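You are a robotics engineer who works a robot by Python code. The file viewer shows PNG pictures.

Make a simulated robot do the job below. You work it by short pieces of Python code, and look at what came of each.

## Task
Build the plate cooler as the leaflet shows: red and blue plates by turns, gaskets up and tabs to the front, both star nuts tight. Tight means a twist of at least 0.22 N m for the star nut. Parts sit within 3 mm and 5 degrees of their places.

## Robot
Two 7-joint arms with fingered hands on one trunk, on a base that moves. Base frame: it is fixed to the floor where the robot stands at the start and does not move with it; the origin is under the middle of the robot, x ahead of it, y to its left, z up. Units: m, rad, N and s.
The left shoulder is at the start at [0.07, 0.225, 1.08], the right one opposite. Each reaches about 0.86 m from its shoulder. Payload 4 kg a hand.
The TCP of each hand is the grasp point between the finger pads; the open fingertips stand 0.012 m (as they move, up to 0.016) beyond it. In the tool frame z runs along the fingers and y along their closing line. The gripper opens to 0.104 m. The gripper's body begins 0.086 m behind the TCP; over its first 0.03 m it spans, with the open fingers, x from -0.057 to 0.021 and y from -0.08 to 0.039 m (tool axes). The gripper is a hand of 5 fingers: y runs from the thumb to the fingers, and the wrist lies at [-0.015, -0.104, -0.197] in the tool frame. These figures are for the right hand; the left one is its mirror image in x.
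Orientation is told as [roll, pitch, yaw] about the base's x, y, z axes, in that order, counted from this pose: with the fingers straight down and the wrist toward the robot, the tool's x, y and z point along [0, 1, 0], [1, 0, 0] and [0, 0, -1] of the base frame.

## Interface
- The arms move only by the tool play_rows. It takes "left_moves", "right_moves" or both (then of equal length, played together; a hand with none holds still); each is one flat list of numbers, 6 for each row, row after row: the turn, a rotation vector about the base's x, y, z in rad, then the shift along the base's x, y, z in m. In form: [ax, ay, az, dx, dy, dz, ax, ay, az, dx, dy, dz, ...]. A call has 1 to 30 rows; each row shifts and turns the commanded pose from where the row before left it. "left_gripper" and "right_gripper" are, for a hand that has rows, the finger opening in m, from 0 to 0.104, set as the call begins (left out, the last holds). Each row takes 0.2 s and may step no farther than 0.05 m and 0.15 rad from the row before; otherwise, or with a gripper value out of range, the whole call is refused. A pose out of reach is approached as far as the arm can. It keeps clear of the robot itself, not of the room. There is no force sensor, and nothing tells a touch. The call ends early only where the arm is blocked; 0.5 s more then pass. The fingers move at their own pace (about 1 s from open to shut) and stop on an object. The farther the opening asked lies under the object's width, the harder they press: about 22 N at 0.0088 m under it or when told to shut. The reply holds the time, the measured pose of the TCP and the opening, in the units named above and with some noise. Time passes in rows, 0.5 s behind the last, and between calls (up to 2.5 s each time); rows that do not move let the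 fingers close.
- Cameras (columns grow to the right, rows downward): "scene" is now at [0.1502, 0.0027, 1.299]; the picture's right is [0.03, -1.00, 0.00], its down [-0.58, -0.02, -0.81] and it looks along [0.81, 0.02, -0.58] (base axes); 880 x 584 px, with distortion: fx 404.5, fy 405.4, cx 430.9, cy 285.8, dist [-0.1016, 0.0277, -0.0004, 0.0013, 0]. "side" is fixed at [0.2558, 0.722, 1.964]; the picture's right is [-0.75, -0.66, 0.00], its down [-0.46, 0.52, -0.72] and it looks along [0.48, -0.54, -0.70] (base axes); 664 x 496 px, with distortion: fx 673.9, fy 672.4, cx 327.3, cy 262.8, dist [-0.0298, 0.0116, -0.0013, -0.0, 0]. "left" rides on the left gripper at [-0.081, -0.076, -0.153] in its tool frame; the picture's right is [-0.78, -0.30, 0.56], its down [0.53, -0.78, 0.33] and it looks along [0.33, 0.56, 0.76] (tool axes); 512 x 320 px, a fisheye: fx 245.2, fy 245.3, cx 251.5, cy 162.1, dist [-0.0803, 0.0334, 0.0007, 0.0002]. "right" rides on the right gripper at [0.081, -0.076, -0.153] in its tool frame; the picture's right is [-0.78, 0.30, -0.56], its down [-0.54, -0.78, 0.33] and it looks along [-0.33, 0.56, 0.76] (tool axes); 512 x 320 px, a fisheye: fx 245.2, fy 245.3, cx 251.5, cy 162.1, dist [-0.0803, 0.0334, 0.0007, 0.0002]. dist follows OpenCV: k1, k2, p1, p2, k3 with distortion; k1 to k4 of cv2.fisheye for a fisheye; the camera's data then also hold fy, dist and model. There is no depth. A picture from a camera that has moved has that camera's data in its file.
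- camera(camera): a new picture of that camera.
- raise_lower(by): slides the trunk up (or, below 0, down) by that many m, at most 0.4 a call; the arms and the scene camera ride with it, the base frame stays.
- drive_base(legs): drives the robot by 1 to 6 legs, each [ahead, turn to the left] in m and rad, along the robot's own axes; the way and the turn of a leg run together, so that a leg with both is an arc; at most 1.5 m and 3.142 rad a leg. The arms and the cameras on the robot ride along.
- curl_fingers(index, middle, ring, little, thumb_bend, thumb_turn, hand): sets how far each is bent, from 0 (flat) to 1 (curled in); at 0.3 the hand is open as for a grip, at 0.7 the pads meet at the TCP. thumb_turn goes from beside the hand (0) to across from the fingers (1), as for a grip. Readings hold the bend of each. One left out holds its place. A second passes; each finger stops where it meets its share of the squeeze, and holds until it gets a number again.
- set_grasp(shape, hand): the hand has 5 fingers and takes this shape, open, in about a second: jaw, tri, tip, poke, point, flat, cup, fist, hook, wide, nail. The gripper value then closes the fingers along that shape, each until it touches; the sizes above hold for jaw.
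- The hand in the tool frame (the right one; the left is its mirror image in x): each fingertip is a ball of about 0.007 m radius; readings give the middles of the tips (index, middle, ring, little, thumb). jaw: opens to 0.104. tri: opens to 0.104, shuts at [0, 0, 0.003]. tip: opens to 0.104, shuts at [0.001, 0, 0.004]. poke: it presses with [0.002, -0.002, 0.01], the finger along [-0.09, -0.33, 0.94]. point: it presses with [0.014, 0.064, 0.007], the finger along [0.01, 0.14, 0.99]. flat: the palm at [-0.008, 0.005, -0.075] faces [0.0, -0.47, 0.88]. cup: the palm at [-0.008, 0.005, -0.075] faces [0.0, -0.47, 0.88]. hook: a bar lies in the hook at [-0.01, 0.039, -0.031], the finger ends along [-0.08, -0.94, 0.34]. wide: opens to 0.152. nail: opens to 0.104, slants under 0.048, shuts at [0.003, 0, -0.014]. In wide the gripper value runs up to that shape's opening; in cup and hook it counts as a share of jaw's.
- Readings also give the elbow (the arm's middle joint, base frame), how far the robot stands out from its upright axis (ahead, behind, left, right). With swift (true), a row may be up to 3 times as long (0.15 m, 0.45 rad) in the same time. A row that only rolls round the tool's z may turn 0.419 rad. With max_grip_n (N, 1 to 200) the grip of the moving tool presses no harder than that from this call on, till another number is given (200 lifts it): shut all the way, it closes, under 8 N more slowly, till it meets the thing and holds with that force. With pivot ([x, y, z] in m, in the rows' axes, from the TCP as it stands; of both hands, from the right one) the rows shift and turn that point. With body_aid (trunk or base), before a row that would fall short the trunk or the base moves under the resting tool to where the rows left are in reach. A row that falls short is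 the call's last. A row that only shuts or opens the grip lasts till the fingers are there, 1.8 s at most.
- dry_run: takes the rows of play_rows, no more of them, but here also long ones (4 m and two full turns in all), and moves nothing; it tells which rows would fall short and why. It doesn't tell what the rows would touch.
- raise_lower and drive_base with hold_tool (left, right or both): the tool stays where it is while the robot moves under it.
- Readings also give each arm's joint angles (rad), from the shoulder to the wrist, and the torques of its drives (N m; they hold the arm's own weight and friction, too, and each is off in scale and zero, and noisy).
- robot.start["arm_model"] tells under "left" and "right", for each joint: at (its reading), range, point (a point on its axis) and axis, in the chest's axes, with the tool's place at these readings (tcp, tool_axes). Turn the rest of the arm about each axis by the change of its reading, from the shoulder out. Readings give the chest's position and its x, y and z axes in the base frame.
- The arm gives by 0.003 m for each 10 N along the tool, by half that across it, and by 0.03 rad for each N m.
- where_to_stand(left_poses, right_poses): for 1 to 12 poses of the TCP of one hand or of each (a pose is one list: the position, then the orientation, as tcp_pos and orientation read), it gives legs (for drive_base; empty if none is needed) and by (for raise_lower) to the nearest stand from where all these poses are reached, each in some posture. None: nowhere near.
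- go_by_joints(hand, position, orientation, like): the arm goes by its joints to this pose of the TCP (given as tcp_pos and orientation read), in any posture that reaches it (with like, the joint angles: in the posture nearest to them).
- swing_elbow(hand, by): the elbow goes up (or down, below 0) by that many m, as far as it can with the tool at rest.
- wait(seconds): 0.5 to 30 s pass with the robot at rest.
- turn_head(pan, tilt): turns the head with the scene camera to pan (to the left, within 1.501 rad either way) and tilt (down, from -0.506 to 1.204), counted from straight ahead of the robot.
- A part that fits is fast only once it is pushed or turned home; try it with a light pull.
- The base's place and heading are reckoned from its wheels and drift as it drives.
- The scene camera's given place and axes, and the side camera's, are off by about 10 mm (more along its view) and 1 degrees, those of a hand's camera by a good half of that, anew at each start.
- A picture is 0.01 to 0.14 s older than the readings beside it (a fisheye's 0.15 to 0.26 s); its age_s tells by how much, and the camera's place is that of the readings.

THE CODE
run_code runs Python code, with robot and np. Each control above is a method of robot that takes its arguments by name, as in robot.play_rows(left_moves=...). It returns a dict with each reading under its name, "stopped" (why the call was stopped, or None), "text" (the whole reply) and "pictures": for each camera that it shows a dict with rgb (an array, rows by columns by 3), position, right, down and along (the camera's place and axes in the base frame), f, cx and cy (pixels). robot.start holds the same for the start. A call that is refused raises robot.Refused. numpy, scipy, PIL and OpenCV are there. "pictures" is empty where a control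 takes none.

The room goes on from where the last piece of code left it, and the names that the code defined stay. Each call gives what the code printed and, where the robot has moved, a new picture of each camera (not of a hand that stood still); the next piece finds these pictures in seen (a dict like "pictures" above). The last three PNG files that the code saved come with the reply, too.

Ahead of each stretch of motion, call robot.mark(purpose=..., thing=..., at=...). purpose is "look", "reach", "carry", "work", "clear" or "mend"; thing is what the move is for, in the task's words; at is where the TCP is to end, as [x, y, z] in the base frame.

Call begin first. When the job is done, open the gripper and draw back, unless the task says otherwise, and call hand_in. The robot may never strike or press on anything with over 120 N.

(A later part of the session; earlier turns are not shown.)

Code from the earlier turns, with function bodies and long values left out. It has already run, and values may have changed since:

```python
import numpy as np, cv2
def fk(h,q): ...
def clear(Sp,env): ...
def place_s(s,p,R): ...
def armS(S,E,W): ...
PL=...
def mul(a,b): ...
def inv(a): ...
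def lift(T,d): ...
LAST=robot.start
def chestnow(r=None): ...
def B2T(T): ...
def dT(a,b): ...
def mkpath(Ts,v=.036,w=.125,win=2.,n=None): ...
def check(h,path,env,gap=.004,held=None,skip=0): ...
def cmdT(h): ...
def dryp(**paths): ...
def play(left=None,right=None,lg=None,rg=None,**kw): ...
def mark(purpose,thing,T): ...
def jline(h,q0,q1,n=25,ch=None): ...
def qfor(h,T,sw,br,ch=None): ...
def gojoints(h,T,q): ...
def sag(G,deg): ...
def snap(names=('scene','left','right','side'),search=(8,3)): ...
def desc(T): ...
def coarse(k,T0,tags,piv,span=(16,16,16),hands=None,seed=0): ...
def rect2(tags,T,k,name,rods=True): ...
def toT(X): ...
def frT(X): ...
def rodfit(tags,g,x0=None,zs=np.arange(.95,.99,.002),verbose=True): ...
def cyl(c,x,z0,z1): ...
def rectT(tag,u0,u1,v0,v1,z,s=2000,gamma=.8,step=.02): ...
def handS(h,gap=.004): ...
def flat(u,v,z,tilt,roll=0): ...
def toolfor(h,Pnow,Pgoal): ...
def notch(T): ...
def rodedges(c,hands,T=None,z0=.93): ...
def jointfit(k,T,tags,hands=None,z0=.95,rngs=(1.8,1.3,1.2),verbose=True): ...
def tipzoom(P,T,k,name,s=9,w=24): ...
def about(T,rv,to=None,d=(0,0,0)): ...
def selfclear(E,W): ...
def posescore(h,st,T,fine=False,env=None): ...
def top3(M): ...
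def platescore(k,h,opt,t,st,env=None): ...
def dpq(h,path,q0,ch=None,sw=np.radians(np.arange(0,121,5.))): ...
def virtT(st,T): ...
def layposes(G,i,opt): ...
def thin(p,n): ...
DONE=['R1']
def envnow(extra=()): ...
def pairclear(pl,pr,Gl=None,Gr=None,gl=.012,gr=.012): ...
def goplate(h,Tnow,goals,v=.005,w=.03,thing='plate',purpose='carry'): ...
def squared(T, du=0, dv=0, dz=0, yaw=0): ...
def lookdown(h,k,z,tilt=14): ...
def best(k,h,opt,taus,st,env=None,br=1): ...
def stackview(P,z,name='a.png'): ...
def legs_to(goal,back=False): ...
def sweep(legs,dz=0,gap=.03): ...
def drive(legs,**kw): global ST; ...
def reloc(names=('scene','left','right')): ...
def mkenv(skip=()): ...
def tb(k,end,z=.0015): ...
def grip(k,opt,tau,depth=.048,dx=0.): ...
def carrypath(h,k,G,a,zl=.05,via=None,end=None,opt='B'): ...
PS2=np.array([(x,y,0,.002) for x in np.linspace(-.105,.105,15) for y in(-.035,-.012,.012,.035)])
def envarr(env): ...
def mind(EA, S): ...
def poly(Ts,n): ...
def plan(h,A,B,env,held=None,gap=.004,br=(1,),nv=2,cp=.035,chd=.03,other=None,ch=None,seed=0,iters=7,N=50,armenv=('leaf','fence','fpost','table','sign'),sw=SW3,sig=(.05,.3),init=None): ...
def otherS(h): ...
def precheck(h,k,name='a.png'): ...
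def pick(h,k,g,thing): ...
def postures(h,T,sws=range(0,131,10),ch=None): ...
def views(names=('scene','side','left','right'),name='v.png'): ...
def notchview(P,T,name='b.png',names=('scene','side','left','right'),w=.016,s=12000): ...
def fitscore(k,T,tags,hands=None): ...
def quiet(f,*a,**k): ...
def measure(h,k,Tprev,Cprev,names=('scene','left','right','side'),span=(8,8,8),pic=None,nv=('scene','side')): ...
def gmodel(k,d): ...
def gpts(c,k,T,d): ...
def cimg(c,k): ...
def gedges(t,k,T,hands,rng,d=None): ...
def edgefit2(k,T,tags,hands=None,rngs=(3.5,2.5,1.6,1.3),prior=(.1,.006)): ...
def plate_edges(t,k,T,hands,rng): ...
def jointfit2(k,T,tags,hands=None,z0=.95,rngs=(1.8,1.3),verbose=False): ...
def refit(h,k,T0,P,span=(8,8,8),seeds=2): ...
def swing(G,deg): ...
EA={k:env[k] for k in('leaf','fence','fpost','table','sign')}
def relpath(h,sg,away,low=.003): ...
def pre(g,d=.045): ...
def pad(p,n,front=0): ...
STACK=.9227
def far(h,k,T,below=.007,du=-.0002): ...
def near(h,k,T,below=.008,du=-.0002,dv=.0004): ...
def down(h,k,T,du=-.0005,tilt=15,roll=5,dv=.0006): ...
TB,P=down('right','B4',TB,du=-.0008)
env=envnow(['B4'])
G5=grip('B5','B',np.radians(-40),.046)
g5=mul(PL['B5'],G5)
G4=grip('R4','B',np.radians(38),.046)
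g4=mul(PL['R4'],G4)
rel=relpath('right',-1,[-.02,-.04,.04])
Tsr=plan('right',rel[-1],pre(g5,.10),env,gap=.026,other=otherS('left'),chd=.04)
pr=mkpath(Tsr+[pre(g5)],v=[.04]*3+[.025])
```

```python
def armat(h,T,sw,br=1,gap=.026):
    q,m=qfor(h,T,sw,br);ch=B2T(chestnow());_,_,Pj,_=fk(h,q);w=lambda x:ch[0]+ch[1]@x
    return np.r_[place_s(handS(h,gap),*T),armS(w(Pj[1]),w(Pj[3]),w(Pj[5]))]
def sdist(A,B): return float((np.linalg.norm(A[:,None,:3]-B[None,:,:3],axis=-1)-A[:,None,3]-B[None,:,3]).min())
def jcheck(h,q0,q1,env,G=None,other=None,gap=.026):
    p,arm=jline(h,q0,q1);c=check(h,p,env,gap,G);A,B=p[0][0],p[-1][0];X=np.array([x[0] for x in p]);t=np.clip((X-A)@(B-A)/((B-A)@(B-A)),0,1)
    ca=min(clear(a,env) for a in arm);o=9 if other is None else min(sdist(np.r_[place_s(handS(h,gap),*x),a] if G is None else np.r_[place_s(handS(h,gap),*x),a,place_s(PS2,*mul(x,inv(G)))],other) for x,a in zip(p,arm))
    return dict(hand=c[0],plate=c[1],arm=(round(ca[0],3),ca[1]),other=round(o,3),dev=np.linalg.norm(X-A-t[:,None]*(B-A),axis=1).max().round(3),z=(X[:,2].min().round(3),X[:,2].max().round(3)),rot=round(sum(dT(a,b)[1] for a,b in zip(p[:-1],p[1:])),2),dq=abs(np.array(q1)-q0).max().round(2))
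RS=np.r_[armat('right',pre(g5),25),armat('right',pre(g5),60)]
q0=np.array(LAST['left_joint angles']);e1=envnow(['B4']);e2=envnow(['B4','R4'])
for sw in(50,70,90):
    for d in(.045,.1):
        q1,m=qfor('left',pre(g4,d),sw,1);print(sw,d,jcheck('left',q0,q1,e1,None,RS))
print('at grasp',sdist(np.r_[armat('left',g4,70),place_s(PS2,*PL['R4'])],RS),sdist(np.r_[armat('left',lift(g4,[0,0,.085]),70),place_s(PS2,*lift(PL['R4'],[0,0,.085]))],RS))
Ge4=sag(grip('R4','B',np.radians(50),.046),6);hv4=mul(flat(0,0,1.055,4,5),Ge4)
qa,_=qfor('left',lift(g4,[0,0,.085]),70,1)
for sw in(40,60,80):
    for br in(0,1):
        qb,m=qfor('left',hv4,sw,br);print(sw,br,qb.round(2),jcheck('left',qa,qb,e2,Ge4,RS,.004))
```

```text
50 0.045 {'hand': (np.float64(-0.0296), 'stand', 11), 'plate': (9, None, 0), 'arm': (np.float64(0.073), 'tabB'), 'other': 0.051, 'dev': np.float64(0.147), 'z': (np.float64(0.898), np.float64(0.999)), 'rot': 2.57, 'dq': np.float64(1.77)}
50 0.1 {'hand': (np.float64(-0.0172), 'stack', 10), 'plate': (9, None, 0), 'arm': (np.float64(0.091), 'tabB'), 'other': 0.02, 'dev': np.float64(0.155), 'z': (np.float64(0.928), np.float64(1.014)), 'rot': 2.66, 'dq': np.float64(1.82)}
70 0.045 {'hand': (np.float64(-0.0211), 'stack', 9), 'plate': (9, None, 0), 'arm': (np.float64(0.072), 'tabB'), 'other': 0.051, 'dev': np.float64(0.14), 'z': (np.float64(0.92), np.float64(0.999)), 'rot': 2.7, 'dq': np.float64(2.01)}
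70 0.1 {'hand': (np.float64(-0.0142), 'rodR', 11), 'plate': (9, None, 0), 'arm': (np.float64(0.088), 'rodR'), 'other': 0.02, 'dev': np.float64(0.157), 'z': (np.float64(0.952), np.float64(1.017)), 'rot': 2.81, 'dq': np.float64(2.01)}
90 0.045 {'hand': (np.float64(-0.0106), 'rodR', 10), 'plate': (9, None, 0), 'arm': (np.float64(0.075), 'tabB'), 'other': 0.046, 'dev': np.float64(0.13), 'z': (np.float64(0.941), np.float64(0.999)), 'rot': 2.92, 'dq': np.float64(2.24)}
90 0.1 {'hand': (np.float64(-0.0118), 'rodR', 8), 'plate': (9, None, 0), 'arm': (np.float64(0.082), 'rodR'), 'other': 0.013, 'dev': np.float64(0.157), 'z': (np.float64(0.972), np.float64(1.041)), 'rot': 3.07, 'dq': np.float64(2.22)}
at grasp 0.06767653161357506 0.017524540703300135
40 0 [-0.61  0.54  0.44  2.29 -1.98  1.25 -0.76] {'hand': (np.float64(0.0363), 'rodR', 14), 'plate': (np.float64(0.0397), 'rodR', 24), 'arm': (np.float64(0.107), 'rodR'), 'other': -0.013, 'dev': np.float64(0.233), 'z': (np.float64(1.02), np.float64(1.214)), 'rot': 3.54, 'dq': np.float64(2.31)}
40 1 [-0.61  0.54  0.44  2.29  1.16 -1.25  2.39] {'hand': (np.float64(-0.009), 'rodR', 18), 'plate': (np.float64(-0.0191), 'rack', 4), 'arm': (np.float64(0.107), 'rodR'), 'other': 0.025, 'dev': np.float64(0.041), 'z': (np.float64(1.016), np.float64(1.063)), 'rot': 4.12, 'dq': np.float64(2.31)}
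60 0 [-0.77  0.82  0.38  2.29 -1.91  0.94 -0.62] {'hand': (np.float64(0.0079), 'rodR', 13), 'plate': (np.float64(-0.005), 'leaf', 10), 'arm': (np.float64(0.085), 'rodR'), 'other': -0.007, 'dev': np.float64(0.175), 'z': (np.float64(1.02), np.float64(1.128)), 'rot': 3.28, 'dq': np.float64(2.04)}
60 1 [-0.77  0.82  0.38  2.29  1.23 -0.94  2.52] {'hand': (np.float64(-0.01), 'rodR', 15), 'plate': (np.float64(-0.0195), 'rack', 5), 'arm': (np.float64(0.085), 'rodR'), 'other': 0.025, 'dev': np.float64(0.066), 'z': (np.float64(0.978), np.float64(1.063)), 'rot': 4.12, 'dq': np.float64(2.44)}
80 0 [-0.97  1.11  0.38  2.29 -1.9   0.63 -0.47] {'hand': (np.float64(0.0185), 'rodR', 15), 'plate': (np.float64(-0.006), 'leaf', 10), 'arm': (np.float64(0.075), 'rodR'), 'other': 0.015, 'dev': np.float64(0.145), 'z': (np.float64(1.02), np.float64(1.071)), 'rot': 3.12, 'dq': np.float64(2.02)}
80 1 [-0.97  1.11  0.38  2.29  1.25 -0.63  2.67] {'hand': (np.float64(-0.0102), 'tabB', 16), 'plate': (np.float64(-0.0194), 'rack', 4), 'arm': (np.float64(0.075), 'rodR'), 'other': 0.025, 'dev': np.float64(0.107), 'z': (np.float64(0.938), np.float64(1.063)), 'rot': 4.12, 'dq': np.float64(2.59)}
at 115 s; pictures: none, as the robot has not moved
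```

```python
LS=np.r_[armat('left',lift(g4,[0,0,.085]),70),place_s(PS2,*lift(PL['R4'],[0,0,.085])),armat('left',pre(g4,.1),70)]
for d in([0,-.05,0],[0,-.08,0],[0.0,-.05,.05],[0.02,-.05,.03],[0,0,.1],[0,-.04,.1]):
    W=lift(pre(g5,.06),d);S=[armat('right',W,sw) for sw in(20,45,70,90)];print(d,[round(sdist(s,LS),3) for s in S],[round(clear(s,EA)[0],3) for s in S],qfor('right',W,45,1)[0].round(2))
W5=lift(pre(g5,.06),[0,-.06,.03]);RS=np.r_[armat('right',W5,25),armat('right',W5,60)]
for seed in(0,1):
    Tsl=plan('left',cmdT('left'),pre(g4,.09),e1,gap=.026,other=RS,br=(0,1),chd=.04,seed=seed)
    pl=mkpath(Tsl+[pre(g4)],v=[.04]*3+[.025]);print(len(pl),dryp(left=thin(pl,28)+[g4]))
    r=dpq('left',thin(pl,14),q0);print(r[0][::3].round(2),r[1])
```

```text
[0, -0.05, 0] [0.039, 0.039, 0.039, 0.039] [np.float64(0.115), np.float64(0.115), np.float64(0.098), np.float64(0.086)] [ 0.65  0.61 -0.52  0.99  1.63 -1.01 -2.2 ]
[0, -0.08, 0] [0.061, 0.064, 0.064, 0.064] [np.float64(0.087), np.float64(0.087), np.float64(0.087), np.float64(0.086)] [ 0.68  0.63 -0.52  0.89  1.69 -1.05 -2.29]
[0.0, -0.05, 0.05] [0.059, 0.059, 0.059, 0.059] [np.float64(0.117), np.float64(0.116), np.float64(0.079), np.float64(0.067)] [ 0.66  0.67 -0.5   1.13  1.59 -1.06 -2.05]
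[0.02, -0.05, 0.03] [0.051, 0.064, 0.064, 0.064] [np.float64(0.117), np.float64(0.117), np.float64(0.1), np.float64(0.089)] [ 0.73  0.61 -0.55  0.96  1.63 -1.04 -2.16]
[0, 0, 0.1] [0.046, 0.076, 0.076, 0.076] [np.float64(0.167), np.float64(0.116), np.float64(0.074), np.float64(0.062)] [ 0.68  0.66 -0.51  1.34  1.47 -1.07 -1.8 ]
[0, -0.04, 0.1] [0.066, 0.091, 0.091, 0.091] [np.float64(0.127), np.float64(0.106), np.float64(0.067), np.float64(0.056)] [ 0.69  0.7  -0.49  1.26  1.55 -1.1  -1.9 ]
plan rows 18 hand 0.056 plate None other 0.098 joint 0.28
23 left hand would fall short: row 9, 10, 11, 12, 13, 14, 15, 16, 17, 18, 19, 20 (row 9: the arm would meet the other arm; short by 0.008 m and 0.035 rad; the last pose is in reach with the trunk moved by -0.05 m; with body_aid the robot looks for a place from which the rows are in reach)
[[-1.07  1.06  0.28  2.03 -1.21  0.54 -1.2 ]
 [-0.98  1.33 -0.03  2.12 -1.02  0.23 -1.08]
 [ 0.31  1.32 -1.44  2.22  0.03 -0.09 -1.69]
 [ 0.25  1.13 -1.36  2.24  0.19 -0.22 -1.66]
 [ 0.08  0.79 -1.14  2.23  0.25 -0.49 -1.5 ]
 [ 0.03  0.41 -1.05  2.15  0.12 -0.75 -1.22]
 [ 0.13  0.17 -1.15  2.   -0.08 -0.92 -0.86]
 [ 0.11 -0.24 -1.08  1.63 -0.26 -1.03 -0.64]
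 [ 0.15 -0.28 -1.05  1.5  -0.26 -0.96 -0.61]] 3.9522807781428324
plan rows 17 hand 0.053 plate None other 0.100 joint 0.28
22 left hand would fall short: row 10, 11, 12, 13, 14, 15, 16, 17, 18, 19, 22 (row 10: the arm would meet the other arm; short by 0.027 m and 0.105 rad; the last pose is in reach with the trunk moved by -0.05 m; with body_aid the robot looks for a place from which the rows are in reach)
[[-1.03  0.99  0.28  2.03 -1.29  0.59 -1.17]
 [-0.96  1.23 -0.04  2.11 -1.13  0.21 -1.05]
 [-0.22  1.26 -0.96  2.19 -0.68 -0.19 -1.19]
 [-0.09  0.99 -1.11  2.22 -0.38 -0.43 -1.29]
 [-0.03  0.69 -1.13  2.18 -0.21 -0.66 -1.26]
 [ 0.03  0.38 -1.15  2.06 -0.2  -0.84 -1.06]
 [ 0.1   0.06 -1.15  1.88 -0.22 -1.   -0.83]
 [ 0.11 -0.25 -1.08  1.63 -0.28 -1.03 -0.64]
 [ 0.15 -0.28 -1.05  1.5  -0.26 -0.96 -0.61]] 1.5719278962057073
at 115 s; pictures: scene, side
```

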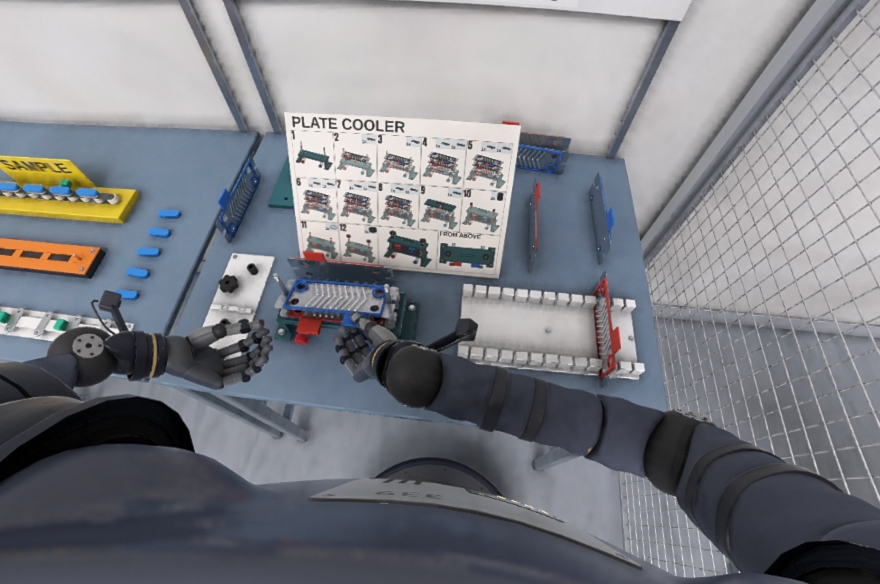

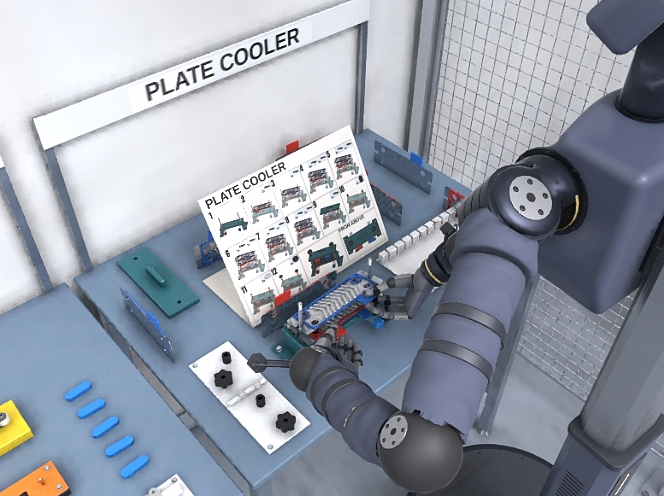

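```python
def release(h,k,away):
    global STACK,env
    sg=1 if k[0]=='R' else -1;p=relpath(h,sg,away);c=check(h,p,env,.012)[0];d=dryp(**{h:p});print(c,d);assert c[0]>-.001 and d.startswith('every')
    mark('clear',('red' if sg>0 else 'blue')+' plate',p[-1]);play(**{h:p,h[0]+'g':.012})
    P=quiet(snap,('scene','side',h));T,s=edgefit2(k,flat(0,0,STACK,0),list(P.values()));print('lies',desc(T),round(s,2));notch(T);stackview(P,STACK+.002,'b.png')
    DONE.append(k);STACK=.911+.0039*len(DONE);env=envnow();return T
T=release('right','B4',[-.02,-.04,.04])
W5=lift(pre(g5,.06),[0,-.04,.09]);RS=np.r_[armat('right',W5,30),armat('right',W5,60)]
Tsr=plan('right',cmdT('right'),W5,env,gap=.026,other=otherS('left'),chd=.04)
pr=mkpath(Tsr,v=.04);n=max(len(pr),len(pl)+3);PR=pad(pr,n);PLf=pad(pl,n,3)
print(n,pairclear(PLf,PR,gl=.026,gr=.026),dryp(left=PLf+[g4],right=PR+[PR[-1]]))
```

```text
(np.float64(0.0039), 'tabB', 2) every row is in reach
right at [-0.0966 -0.0865  0.9982] err mm [ 1.6  0.6 -0.5] rot [ 0.003 -0.003  0.001] gap 0.0115 q [0.41, 0.262, -1.487, 2.007, 0.016, -1.147, -2.302] elb [-0.26 -0.51  1.1 ] t 117.5
lies (array([-0.0013, -0.0009,  0.923 ]), array([-0.1, -0.9,  0.2])) 0.74
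  rod 1 in plate: along 95.3 across -1.5, plate above tip -81.6
  rod -1 in plate: along 93.5 across -1.0, plate above tip -81.4
plan rows 16 hand 0.060 plate None other 0.131 joint 0.39
25 0.13 left hand would fall short: row 21 (row 21: the arm would meet the robot's body; short by 0.02 m and 0.07 rad; another posture of the arm reaches the last pose; with body_aid the robot looks for a place from which the rows are in reach)
at 117 s; pictures: scene, right, side, b.png
```

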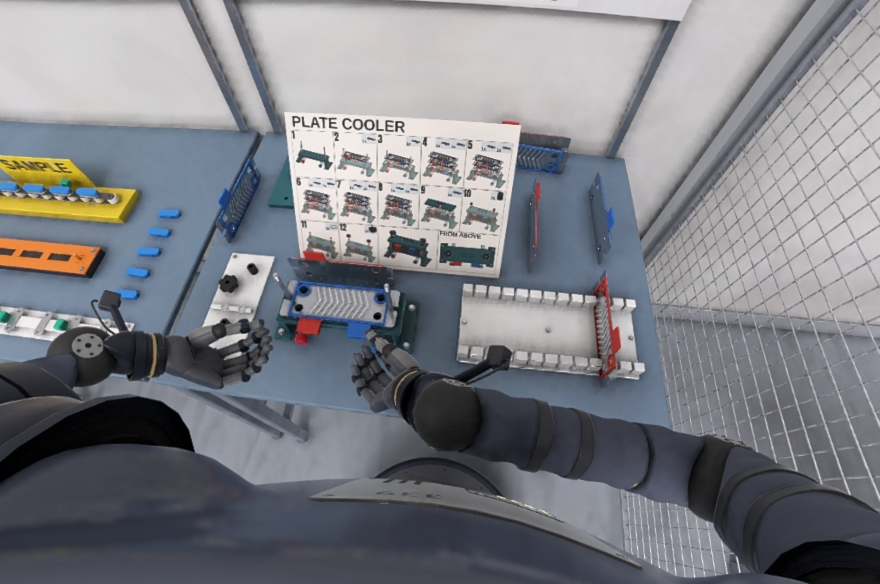

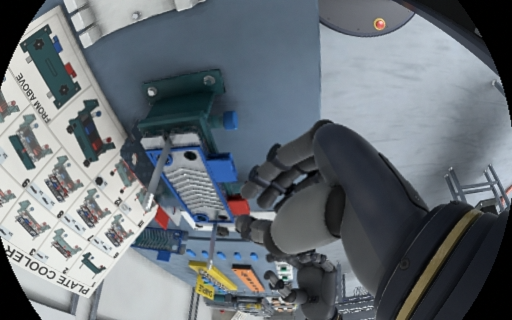

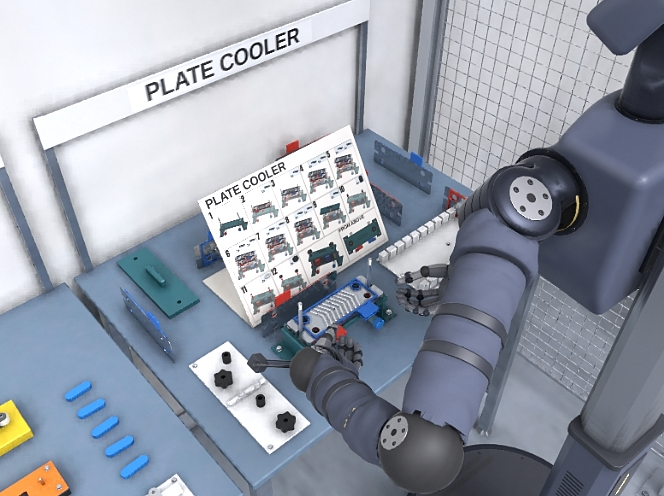

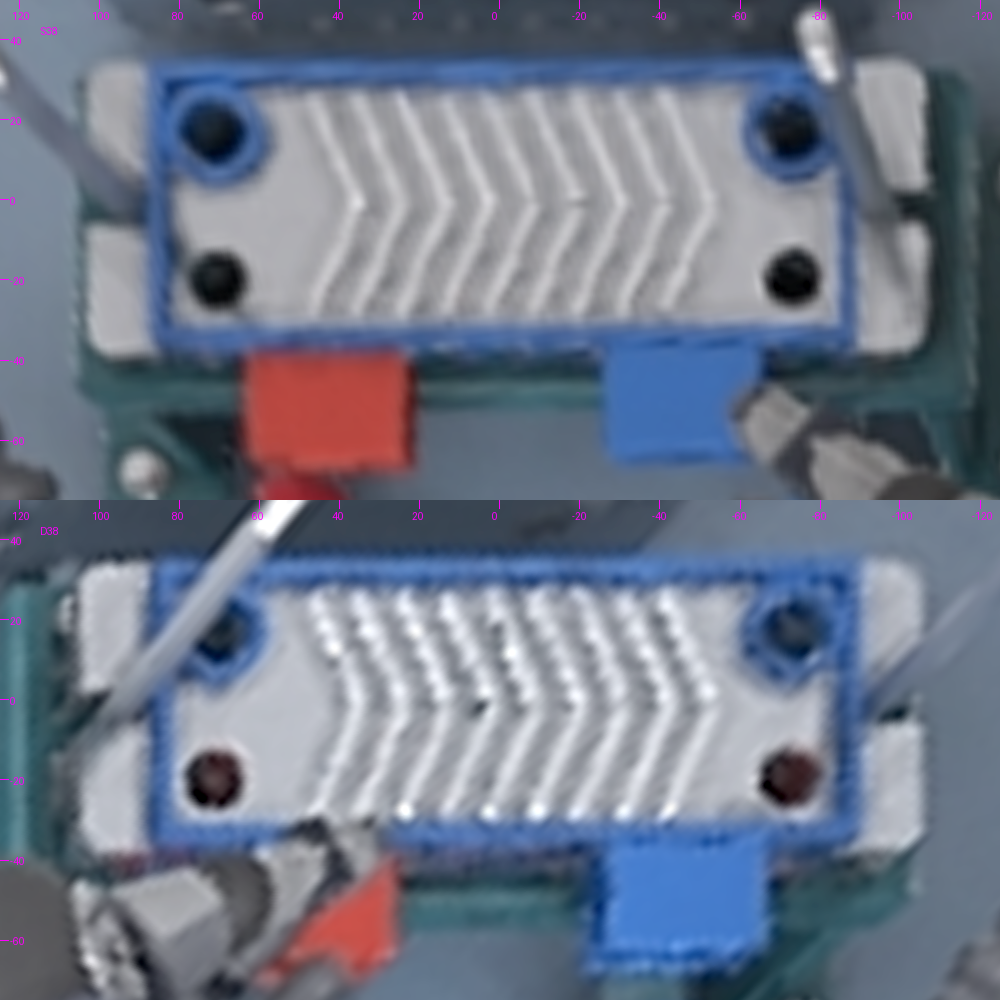

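```python
STACK=.927;env=envnow()
def short(d): return d if d.startswith('every') else d[:170]
cands={}
for tau in(20,28,36):
    G4=grip('R4','B',np.radians(tau),.046);g4=mul(PL['R4'],G4)
    for seed in(0,1):
        Tsl=quiet(plan,'left',cmdT('left'),pre(g4,.08),env,gap=.026,other=RS,br=(0,1),chd=.04,seed=seed,iters=4,sw=np.radians([60.,75,90,105]))
        pl=mkpath(Tsl+[pre(g4)],v=[.04]*3+[.025]);n=max(len(pr),len(pl)+3);PR=pad(pr,n);PLf=pad(pl,n,3)
        print(tau,seed,len(pl),short(dryp(left=PLf+[g4],right=PR+[PR[-1]])));cands[tau,seed]=pl
```

```text
20 0 26 left hand would fall short: row 25 (row 25: the arm would meet the robot's body; short by 0.009 m and 0.035 rad; another posture of the arm reaches the last pose; with bo
20 1 24 left hand would fall short: row 17, 18, 19, 20, 21, 22, 23, 24 (row 17: joint 5 at its end (1 is at the shoulder); short by 0.024 m and 0.105 rad; another posture of the 
28 0 24 left hand would fall short: row 16, 17, 18, 19, 20, 21, 22, 23, 24 (row 16: joint 5 at its end (1 is at the shoulder); short by 0.007 m and 0.017 rad; another posture of 
28 1 23 left hand would fall short: row 17, 18, 19, 20, 21, 22, 23 (row 17: the arm would meet the robot's body; short by 0.02 m and 0.07 rad; another posture of the arm reaches 
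36 0 24 left hand would fall short: row 20, 21, 22, 23, 24 (row 20: the arm would meet the robot's body; short by 0.009 m and 0.035 rad; another posture of the arm reaches the la
36 1 23 left hand would fall short: row 18, 19, 20, 21, 22, 23 (row 18: the arm would meet the robot's body; short by 0.006 m and 0.017 rad; another posture of the arm reaches th
at 117 s; pictures: scene, side
```

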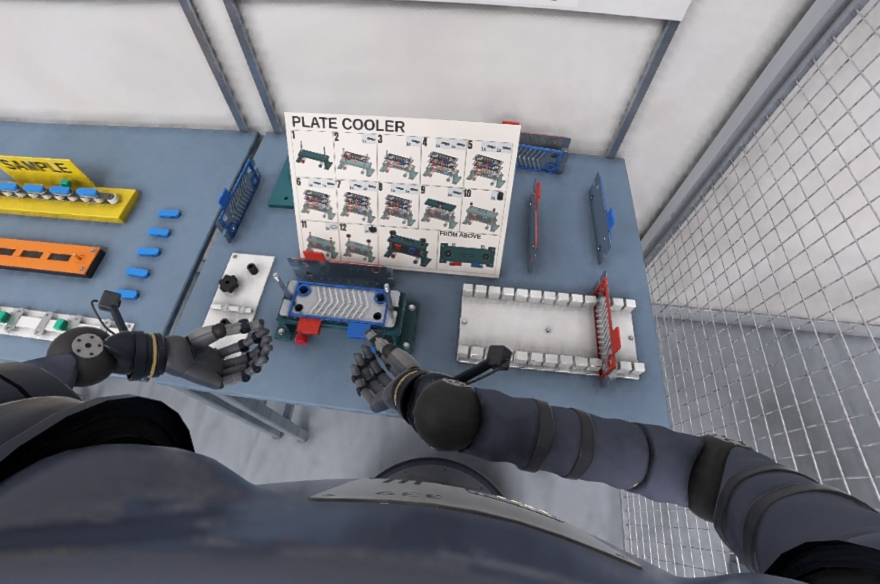

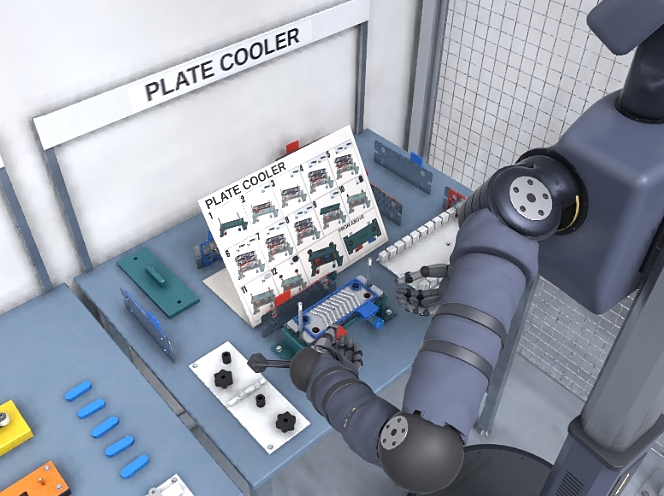

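```python
import time
cands={};t0=time.time()
for tau in(30,36):
    G4=grip('R4','B',np.radians(tau),.046);g4=mul(PL['R4'],G4);p4=lift(g4,[-.005,0,.035])
    for seed in(0,1,2):
        Tsl=quiet(plan,'left',cmdT('left'),lift(g4,[0,.015,.065]),env,gap=.026,other=RS,br=(0,1),chd=.035,seed=seed,iters=4)
        pl=mkpath(Tsl+[p4],v=[.04]*3+[.02]);n=max(len(pr),len(pl)+3);PR=pad(pr,n);PLf=pad(pl,n,3)
        print(tau,seed,len(pl),check('left',pl,env,.026)[0],short(dryp(left=PLf+[g4],right=PR+[PR[-1]])),round(time.time()-t0));cands[tau,seed]=pl
```

```text
30 0 23 (np.float64(0.0161), 'R4t', 22) left hand would fall short: row 14, 15, 16, 17, 18, 19, 20, 21, 22, 23, 24 (row 14: joint 5 at its end (1 is at the shoulder); short by 0.008 m and 0.017 rad; another pos 12
30 1 23 (np.float64(0.0161), 'R4t', 22) left hand would fall short: row 17, 18, 19, 20, 21, 22, 23, 24 (row 17: joint 5 at its end (1 is at the shoulder); short by 0.028 m and 0.105 rad; another posture of the  24
30 2 24 (np.float64(0.0161), 'R4t', 23) left hand would fall short: row 20, 21, 22, 23, 24, 25 (row 20: joint 5 at its end (1 is at the shoulder); short by 0.021 m and 0.087 rad; another posture of the arm reac 36
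36 0 23 (np.float64(0.0158), 'R4t', 22) left hand would fall short: row 16, 17, 18, 19, 20, 21, 22, 23, 24 (row 16: joint 5 at its end (1 is at the shoulder); short by 0.021 m and 0.07 rad; another posture of t 49
36 1 23 (np.float64(0.0158), 'R4t', 22) left hand would fall short: row 17, 18, 19, 20, 21, 22, 23 (row 17: the arm would meet the robot's body; short by 0.003 m and 0.017 rad; another posture of the arm reache 61
36 2 23 (np.float64(0.0158), 'R4t', 22) left hand would fall short: row 19, 20, 21, 22, 23, 24 (row 19: joint 5 at its end (1 is at the shoulder); short by 0.026 m and 0.105 rad; another posture of the arm reac 73
at 117 s; pictures: scene, side
```

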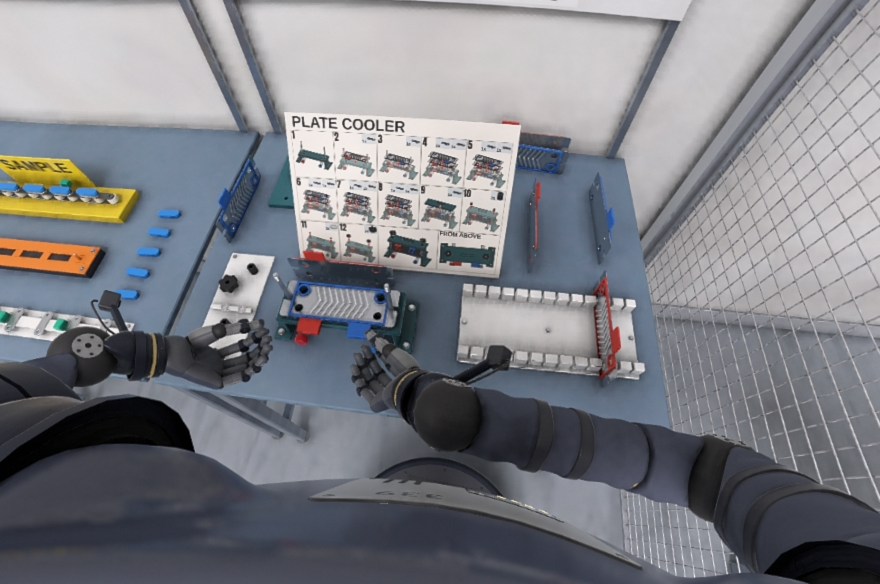

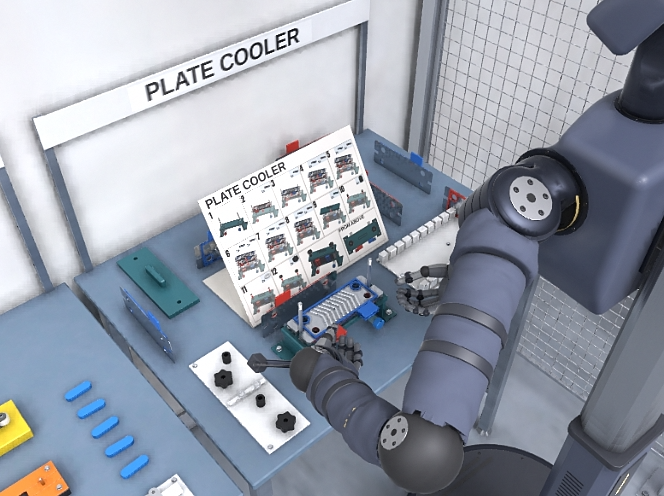

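```python
G4=grip('R4','B',np.radians(33),.046);g4=mul(PL['R4'],G4);q0=np.array(LAST['left_joint angles'])
res=[]
for dv in(0,.06,.12):
  for dz in(.1,.14,.18,.22):
    for du in(0,-.04):
      for sw in(70,85,100):
        X=lift(g4,[du,dv,dz]);q1,m=qfor('left',X,sw,1)
        if m<.12: continue
        j=jcheck('left',q0,q1,env,None,RS);res.append((j['hand'][0],dv,dz,du,sw,round(m,2),j))
for r in sorted(res,key=lambda r:-r[0])[:12]: print(r)
```

```text
(np.float64(0.0451), 0.12, 0.18, -0.04, 100, np.float64(0.38), {'hand': (np.float64(0.0451), 'rodR', 7), 'plate': (9, None, 0), 'arm': (np.float64(0.117), 'rodL'), 'other': 0.14, 'dev': np.float64(0.194), 'z': (np.float64(0.999), np.float64(1.187)), 'rot': 3.39, 'dq': np.float64(2.41)})
(np.float64(0.0415), 0.12, 0.18, -0.04, 85, np.float64(0.38), {'hand': (np.float64(0.0415), 'rodL', 3), 'plate': (9, None, 0), 'arm': (np.float64(0.118), 'rodL'), 'other': 0.161, 'dev': np.float64(0.193), 'z': (np.float64(0.999), np.float64(1.153)), 'rot': 3.22, 'dq': np.float64(2.19)})
(np.float64(0.039), 0.12, 0.22, -0.04, 100, np.float64(0.34), {'hand': (np.float64(0.039), 'rodL', 8), 'plate': (9, None, 0), 'arm': (np.float64(0.117), 'rodL'), 'other': 0.145, 'dev': np.float64(0.211), 'z': (np.float64(0.999), np.float64(1.224)), 'rot': 3.49, 'dq': np.float64(2.48)})
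(np.float64(0.0389), 0.12, 0.18, 0, 85, np.float64(0.47), {'hand': (np.float64(0.0389), 'rodL', 3), 'plate': (9, None, 0), 'arm': (np.float64(0.11), 'rodL'), 'other': 0.158, 'dev': np.float64(0.183), 'z': (np.float64(0.999), np.float64(1.145)), 'rot': 3.15, 'dq': np.float64(2.21)})
(np.float64(0.0375), 0.12, 0.22, -0.04, 85, np.float64(0.34), {'hand': (np.float64(0.0375), 'rodL', 3), 'plate': (9, None, 0), 'arm': (np.float64(0.118), 'rodL'), 'other': 0.158, 'dev': np.float64(0.211), 'z': (np.float64(0.999), np.float64(1.19)), 'rot': 3.33, 'dq': np.float64(2.25)})
(np.float64(0.0372), 0.12, 0.18, 0, 100, np.float64(0.47), {'hand': (np.float64(0.0372), 'rodR', 11), 'plate': (9, None, 0), 'arm': (np.float64(0.108), 'rodL'), 'other': 0.152, 'dev': np.float64(0.177), 'z': (np.float64(0.999), np.float64(1.175)), 'rot': 3.3, 'dq': np.float64(2.43)})
(np.float64(0.0362), 0.12, 0.18, -0.04, 70, np.float64(0.38), {'hand': (np.float64(0.0362), 'rodL', 3), 'plate': (9, None, 0), 'arm': (np.float64(0.122), 'rodL'), 'other': 0.166, 'dev': np.float64(0.189), 'z': (np.float64(0.999), np.float64(1.127)), 'rot': 3.09, 'dq': np.float64(2.04)})
(np.float64(0.035), 0.12, 0.22, 0, 85, np.float64(0.43), {'hand': (np.float64(0.035), 'rodL', 3), 'plate': (9, None, 0), 'arm': (np.float64(0.11), 'rodL'), 'other': 0.167, 'dev': np.float64(0.2), 'z': (np.float64(0.999), np.float64(1.182)), 'rot': 3.25, 'dq': np.float64(2.27)})
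(np.float64(0.0318), 0.12, 0.18, 0, 70, np.float64(0.47), {'hand': (np.float64(0.0318), 'rodL', 3), 'plate': (9, None, 0), 'arm': (np.float64(0.111), 'rodL'), 'other': 0.163, 'dev': np.float64(0.185), 'z': (np.float64(0.999), np.float64(1.122)), 'rot': 3.05, 'dq': np.float64(1.99)})
(np.float64(0.0313), 0.12, 0.22, -0.04, 70, np.float64(0.34), {'hand': (np.float64(0.0313), 'rodL', 3), 'plate': (9, None, 0), 'arm': (np.float64(0.122), 'rodL'), 'other': 0.158, 'dev': np.float64(0.205), 'z': (np.float64(0.999), np.float64(1.164)), 'rot': 3.22, 'dq': np.float64(2.13)})
(np.float64(0.0311), 0.06, 0.22, -0.04, 85, np.float64(0.38), {'hand': (np.float64(0.0311), 'rodR', 12), 'plate': (9, None, 0), 'arm': (np.float64(0.105), 'rodL'), 'other': 0.104, 'dev': np.float64(0.219), 'z': (np.float64(0.999), np.float64(1.181)), 'rot': 3.39, 'dq': np.float64(2.26)})
(np.float64(0.0307), 0.12, 0.22, 0, 100, np.float64(0.43), {'hand': (np.float64(0.0307), 'rodL', 8), 'plate': (9, None, 0), 'arm': (np.float64(0.109), 'rodL'), 'other': 0.154, 'dev': np.float64(0.194), 'z': (np.float64(0.999), np.float64(1.212)), 'rot': 3.39, 'dq': np.float64(2.49)})
at 117 s; pictures: none, as the robot has not moved
```

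```python
pl=cands[36,1]
for i in range(4,15,2):
    print(i,pl[i][0].round(3),'clear',clear(place_s(handS('left',.026),*pl[i]),env))
    for sw in(50,80):
        for br in(0,1):
            qa,m=qfor('left',pl[i],sw,br);qb,_=qfor('left',lift(g4,[0,.015,.065]),80,1);j=jcheck('left',qa,qb,env,None,RS);print('   ',sw,br,qa.round(2),j['hand'][:2],j['dev'],j['rot'],j['other'])
```

```text
4 [-0.1    0.006  0.99 ] clear (np.float64(0.054761251782100374), 'tabR')
    50 0 [-0.74  0.56  0.26  2.09 -1.65  1.05 -0.73] (np.float64(0.0164), 'rodR') 0.186 2.97 0.088
    50 1 [-0.74  0.56  0.26  2.09  1.49 -1.05  2.41] (np.float64(0.0173), 'tabB') 0.066 4.46 0.117
    80 0 [-0.82  1.    0.03  2.09 -1.38  0.58 -0.76] (np.float64(-0.0126), 'rodR') 0.128 2.54 0.119
    80 1 [-0.82  1.    0.03  2.09  1.76 -0.58  2.38] (np.float64(0.0244), 'R4t') 0.087 4.46 0.12
6 [-0.1   -0.052  0.986] clear (np.float64(0.05203757589810703), 'tabB')
    50 0 [-0.67  0.61  0.05  2.11 -1.66  0.91 -0.45] (np.float64(0.0298), 'tabB') 0.159 2.64 0.096
    50 1 [-0.67  0.61  0.05  2.11  1.48 -0.91  2.69] (np.float64(0.0338), 'R4t') 0.079 4.67 0.117
    80 0 [-0.59  1.04 -0.3   2.11 -1.4   0.45 -0.49] (np.float64(-0.0084), 'rodR') 0.111 2.18 0.12
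    80 1 [-0.59  1.04 -0.3   2.11  1.74 -0.45  2.66] (np.float64(0.0233), 'R4t') 0.093 4.67 0.12
8 [-0.094 -0.115  0.985] clear (np.float64(0.06883162275251456), 'rodR')
    50 0 [-0.54  0.68 -0.25  2.15 -1.81  0.68 -0.04] (np.float64(0.0389), 'R4t') 0.128 2.29 0.104
    50 1 [-0.54  0.68 -0.25  2.15  1.33 -0.68  3.11] (np.float64(0.0321), 'R4t') 0.089 4.89 0.118
    80 0 [-0.19  1.07 -0.8   2.15 -1.82  0.22  0.22] (np.float64(0.0389), 'R4t') 0.094 1.87 0.12
    80 1 [-0.19  1.07 -0.8   2.15  1.33 -0.22 -2.92] (np.float64(0.0233), 'R4t') 0.072 1.68 0.12
10 [-0.079 -0.183  0.988] clear (np.float64(0.08125863144770148), 'rodR')
    50 0 [-0.24  0.72 -0.68  2.17 -2.4   0.49  0.86] (np.float64(0.0389), 'R4t') 0.117 2.09 0.107
    50 1 [-0.24  0.72 -0.68  2.17  0.74 -0.49 -2.28] (np.float64(0.0278), 'R4t') 0.04 1.36 0.12
    80 0 [ 0.34  0.95 -1.4   2.17  2.96  0.33  2.07] (np.float64(0.0248), 'R4t') 0.174 5.19 0.12
    80 1 [ 0.34  0.95 -1.4   2.17 -0.18 -0.33 -1.07] (np.float64(0.0308), 'R4t') 0.05 1.18 0.12
12 [-0.065 -0.252  0.991] clear (np.float64(0.09627359521412443), 'rack')
    50 0 [ 0.09  0.61 -1.06  2.13 -3.    0.58  1.77] (np.float64(0.0389), 'R4t') 0.135 2.15 0.091
    50 1 [ 0.09  0.61 -1.06  2.13  0.14 -0.58 -1.37] (np.float64(0.0308), 'R4t') 0.023 0.99 0.12
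    80 0 [ 0.64  0.7  -1.69  2.13  2.82  0.63  2.6 ] (np.float64(0.0295), 'R4t') 0.202 5.43 0.113
    80 1 [ 0.64  0.7  -1.69  2.13 -0.32 -0.63 -0.54] (np.float64(0.0334), 'R4t') 0.034 0.92 0.12
14 [-0.051 -0.319  0.994] clear (np.float64(0.10080508696456764), 'rack')
    50 0 [ 0.31  0.41 -1.26  2.02  3.08  0.78  2.27] (np.float64(0.0351), 'R4t') 0.244 5.66 0.031
    50 1 [ 0.31  0.41 -1.26  2.02 -0.06 -0.78 -0.87] (np.float64(0.0336), 'R4t') 0.014 0.71 0.12
    80 0 [ 0.78  0.44 -1.76  2.02  2.91  0.85  2.9 ] (np.float64(0.0342), 'R4t') 0.231 5.67 0.055
    80 1 [ 0.78  0.44 -1.76  2.02 -0.23 -0.85 -0.25] (np.float64(0.035), 'R4t') 0.018 0.68 0.12
at 117 s; pictures: none, as the robot has not moved
```

```python
pl1=mkpath([cmdT('left'),lift(pl[5],[0,0,.015]),lift(pl[10],[0,0,.025])],v=.036);n=max(len(pr),len(pl1)+4);PR=pad(pr,n);PLf=pad(pl1,n,n-len(pl1))
d=dryp(left=PLf,right=PR);c=(check('left',PLf,env,.026)[0],check('right',PR,env,.026)[0],pairclear(PLf,PR,gl=.026,gr=.026));print(n,c,d)
assert d.startswith('every') and c[0][0]>.03 and c[1][0]>.03 and c[2]>.06
mark('reach','red plate',g4);play(left=PLf,right=PR,lg=.026,rg=.026)
RS=otherS('right');q0=np.array(LAST['left_joint angles']);p4=lift(g4,[-.005,0,.035])
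p2=mkpath([cmdT('left'),lift(g4,[0,.015,.065]),p4],v=[.04,.02]);print(short(dryp(left=p2+[g4])))
for sw in(70,85,100):
    qb,m=qfor('left',lift(g4,[0,.005,.055]),sw,1);print(sw,m,jcheck('left',q0,qb,env,None,RS))
```

```text
20 ((np.float64(0.0531), 'tabR', 10), (np.float64(0.0602), 'rodR', 3), np.float64(0.13)) every row is in reach
left at [-0.0798 -0.1838  1.0134] err mm [-0.5 -0.6  0.2] rot [ 0.004  0.003 -0.003] gap 0.026 q [-0.424, 0.464, -0.386, 2.253, -2.281, 0.785, 0.559] elb [-0.44  0.16  1.11] t 121.8
right at [ 0.2041 -0.546   1.0664] err mm [-0.3 -0.9  0.1] rot [ 0.003  0.003 -0.001] gap 0.0243 q [0.74, 0.759, -0.637, 1.237, 1.663, -1.016, -1.925] elb [-0.22 -0.67  1.22] t 121.8
left hand would fall short: row 6, 7, 8, 9, 10, 11, 12, 13, 14 (row 6: the arm would meet the robot's body; short by 0.019 m and 0.07 rad; another posture of the arm reac
70 0.2872358529484436 {'hand': (np.float64(0.0307), 'R4t', 24), 'plate': (9, None, 0), 'arm': (np.float64(0.136), 'rodR'), 'other': 0.11, 'dev': np.float64(0.163), 'z': (np.float64(0.991), np.float64(1.153)), 'rot': 2.31, 'dq': np.float64(2.48)}
85 0.2730063075251737 {'hand': (np.float64(0.0307), 'R4t', 24), 'plate': (9, None, 0), 'arm': (np.float64(0.137), 'rodR'), 'other': 0.096, 'dev': np.float64(0.176), 'z': (np.float64(0.991), np.float64(1.171)), 'rot': 2.42, 'dq': np.float64(2.55)}
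100 0.2291900501630893 {'hand': (np.float64(0.0307), 'R4t', 24), 'plate': (9, None, 0), 'arm': (np.float64(0.139), 'rodR'), 'other': 0.066, 'dev': np.float64(0.198), 'z': (np.float64(0.991), np.float64(1.19)), 'rot': 2.57, 'dq': np.float64(2.61)}
at 122 s; pictures: scene, right, left, side
```

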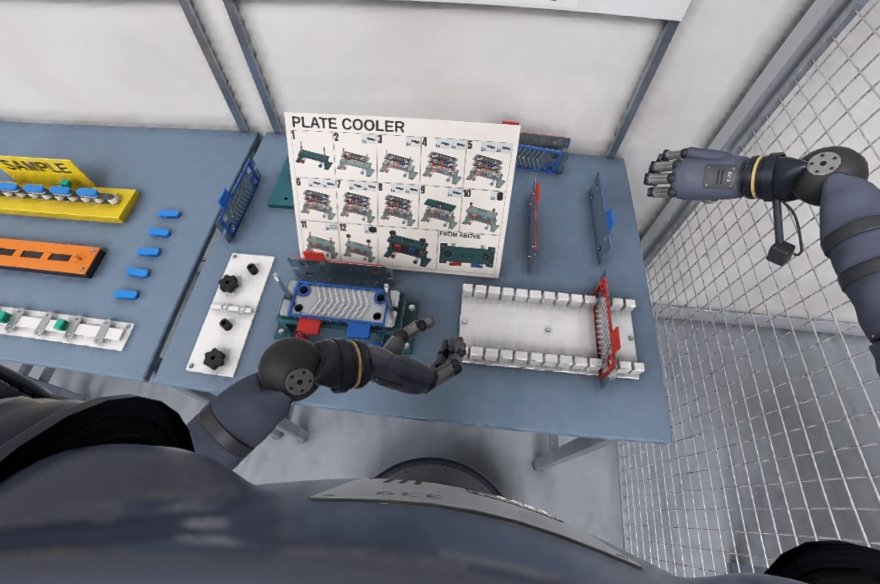

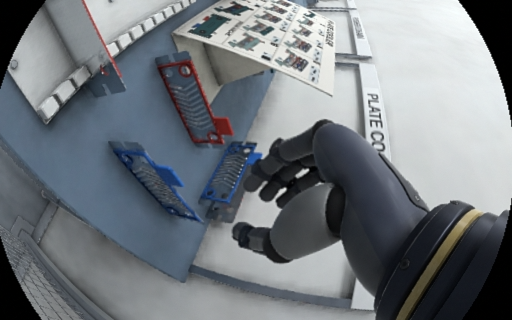

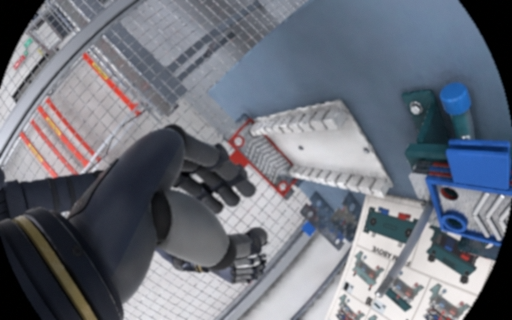

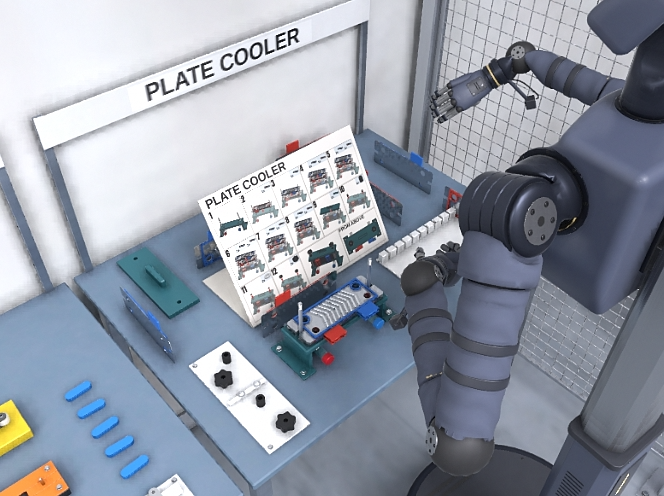

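```python
X=lift(g4,[0,.002,.05]);qb,m=qfor('left',X,72,1)
mark('reach','red plate',g4);r=gojoints('left',X,qb)
P=precheck('left','R4')
print(dryp(left=[cmdT('left'),g4,lift(g4,[0,0,.08])]))
```

```text
left at [-0.0248 -0.484   0.9841] err mm [ 1.1 -0.9 -1.4] rot [-0.    -0.004 -0.003] gap 0.026 q [0.826, -0.124, -1.58, 1.443, 0.195, -0.962, 0.086] elb [-0.11 -0.07  1.17] t 125.4
L39 0 [0. 0. 0. 0. 0. 0.]
S39 48 [-0.0006 -0.0008 -0.0013  0.0003 -0.0006 -0.0002]
every row is in reach
at 125 s; pictures: scene, left, side, a.png
```

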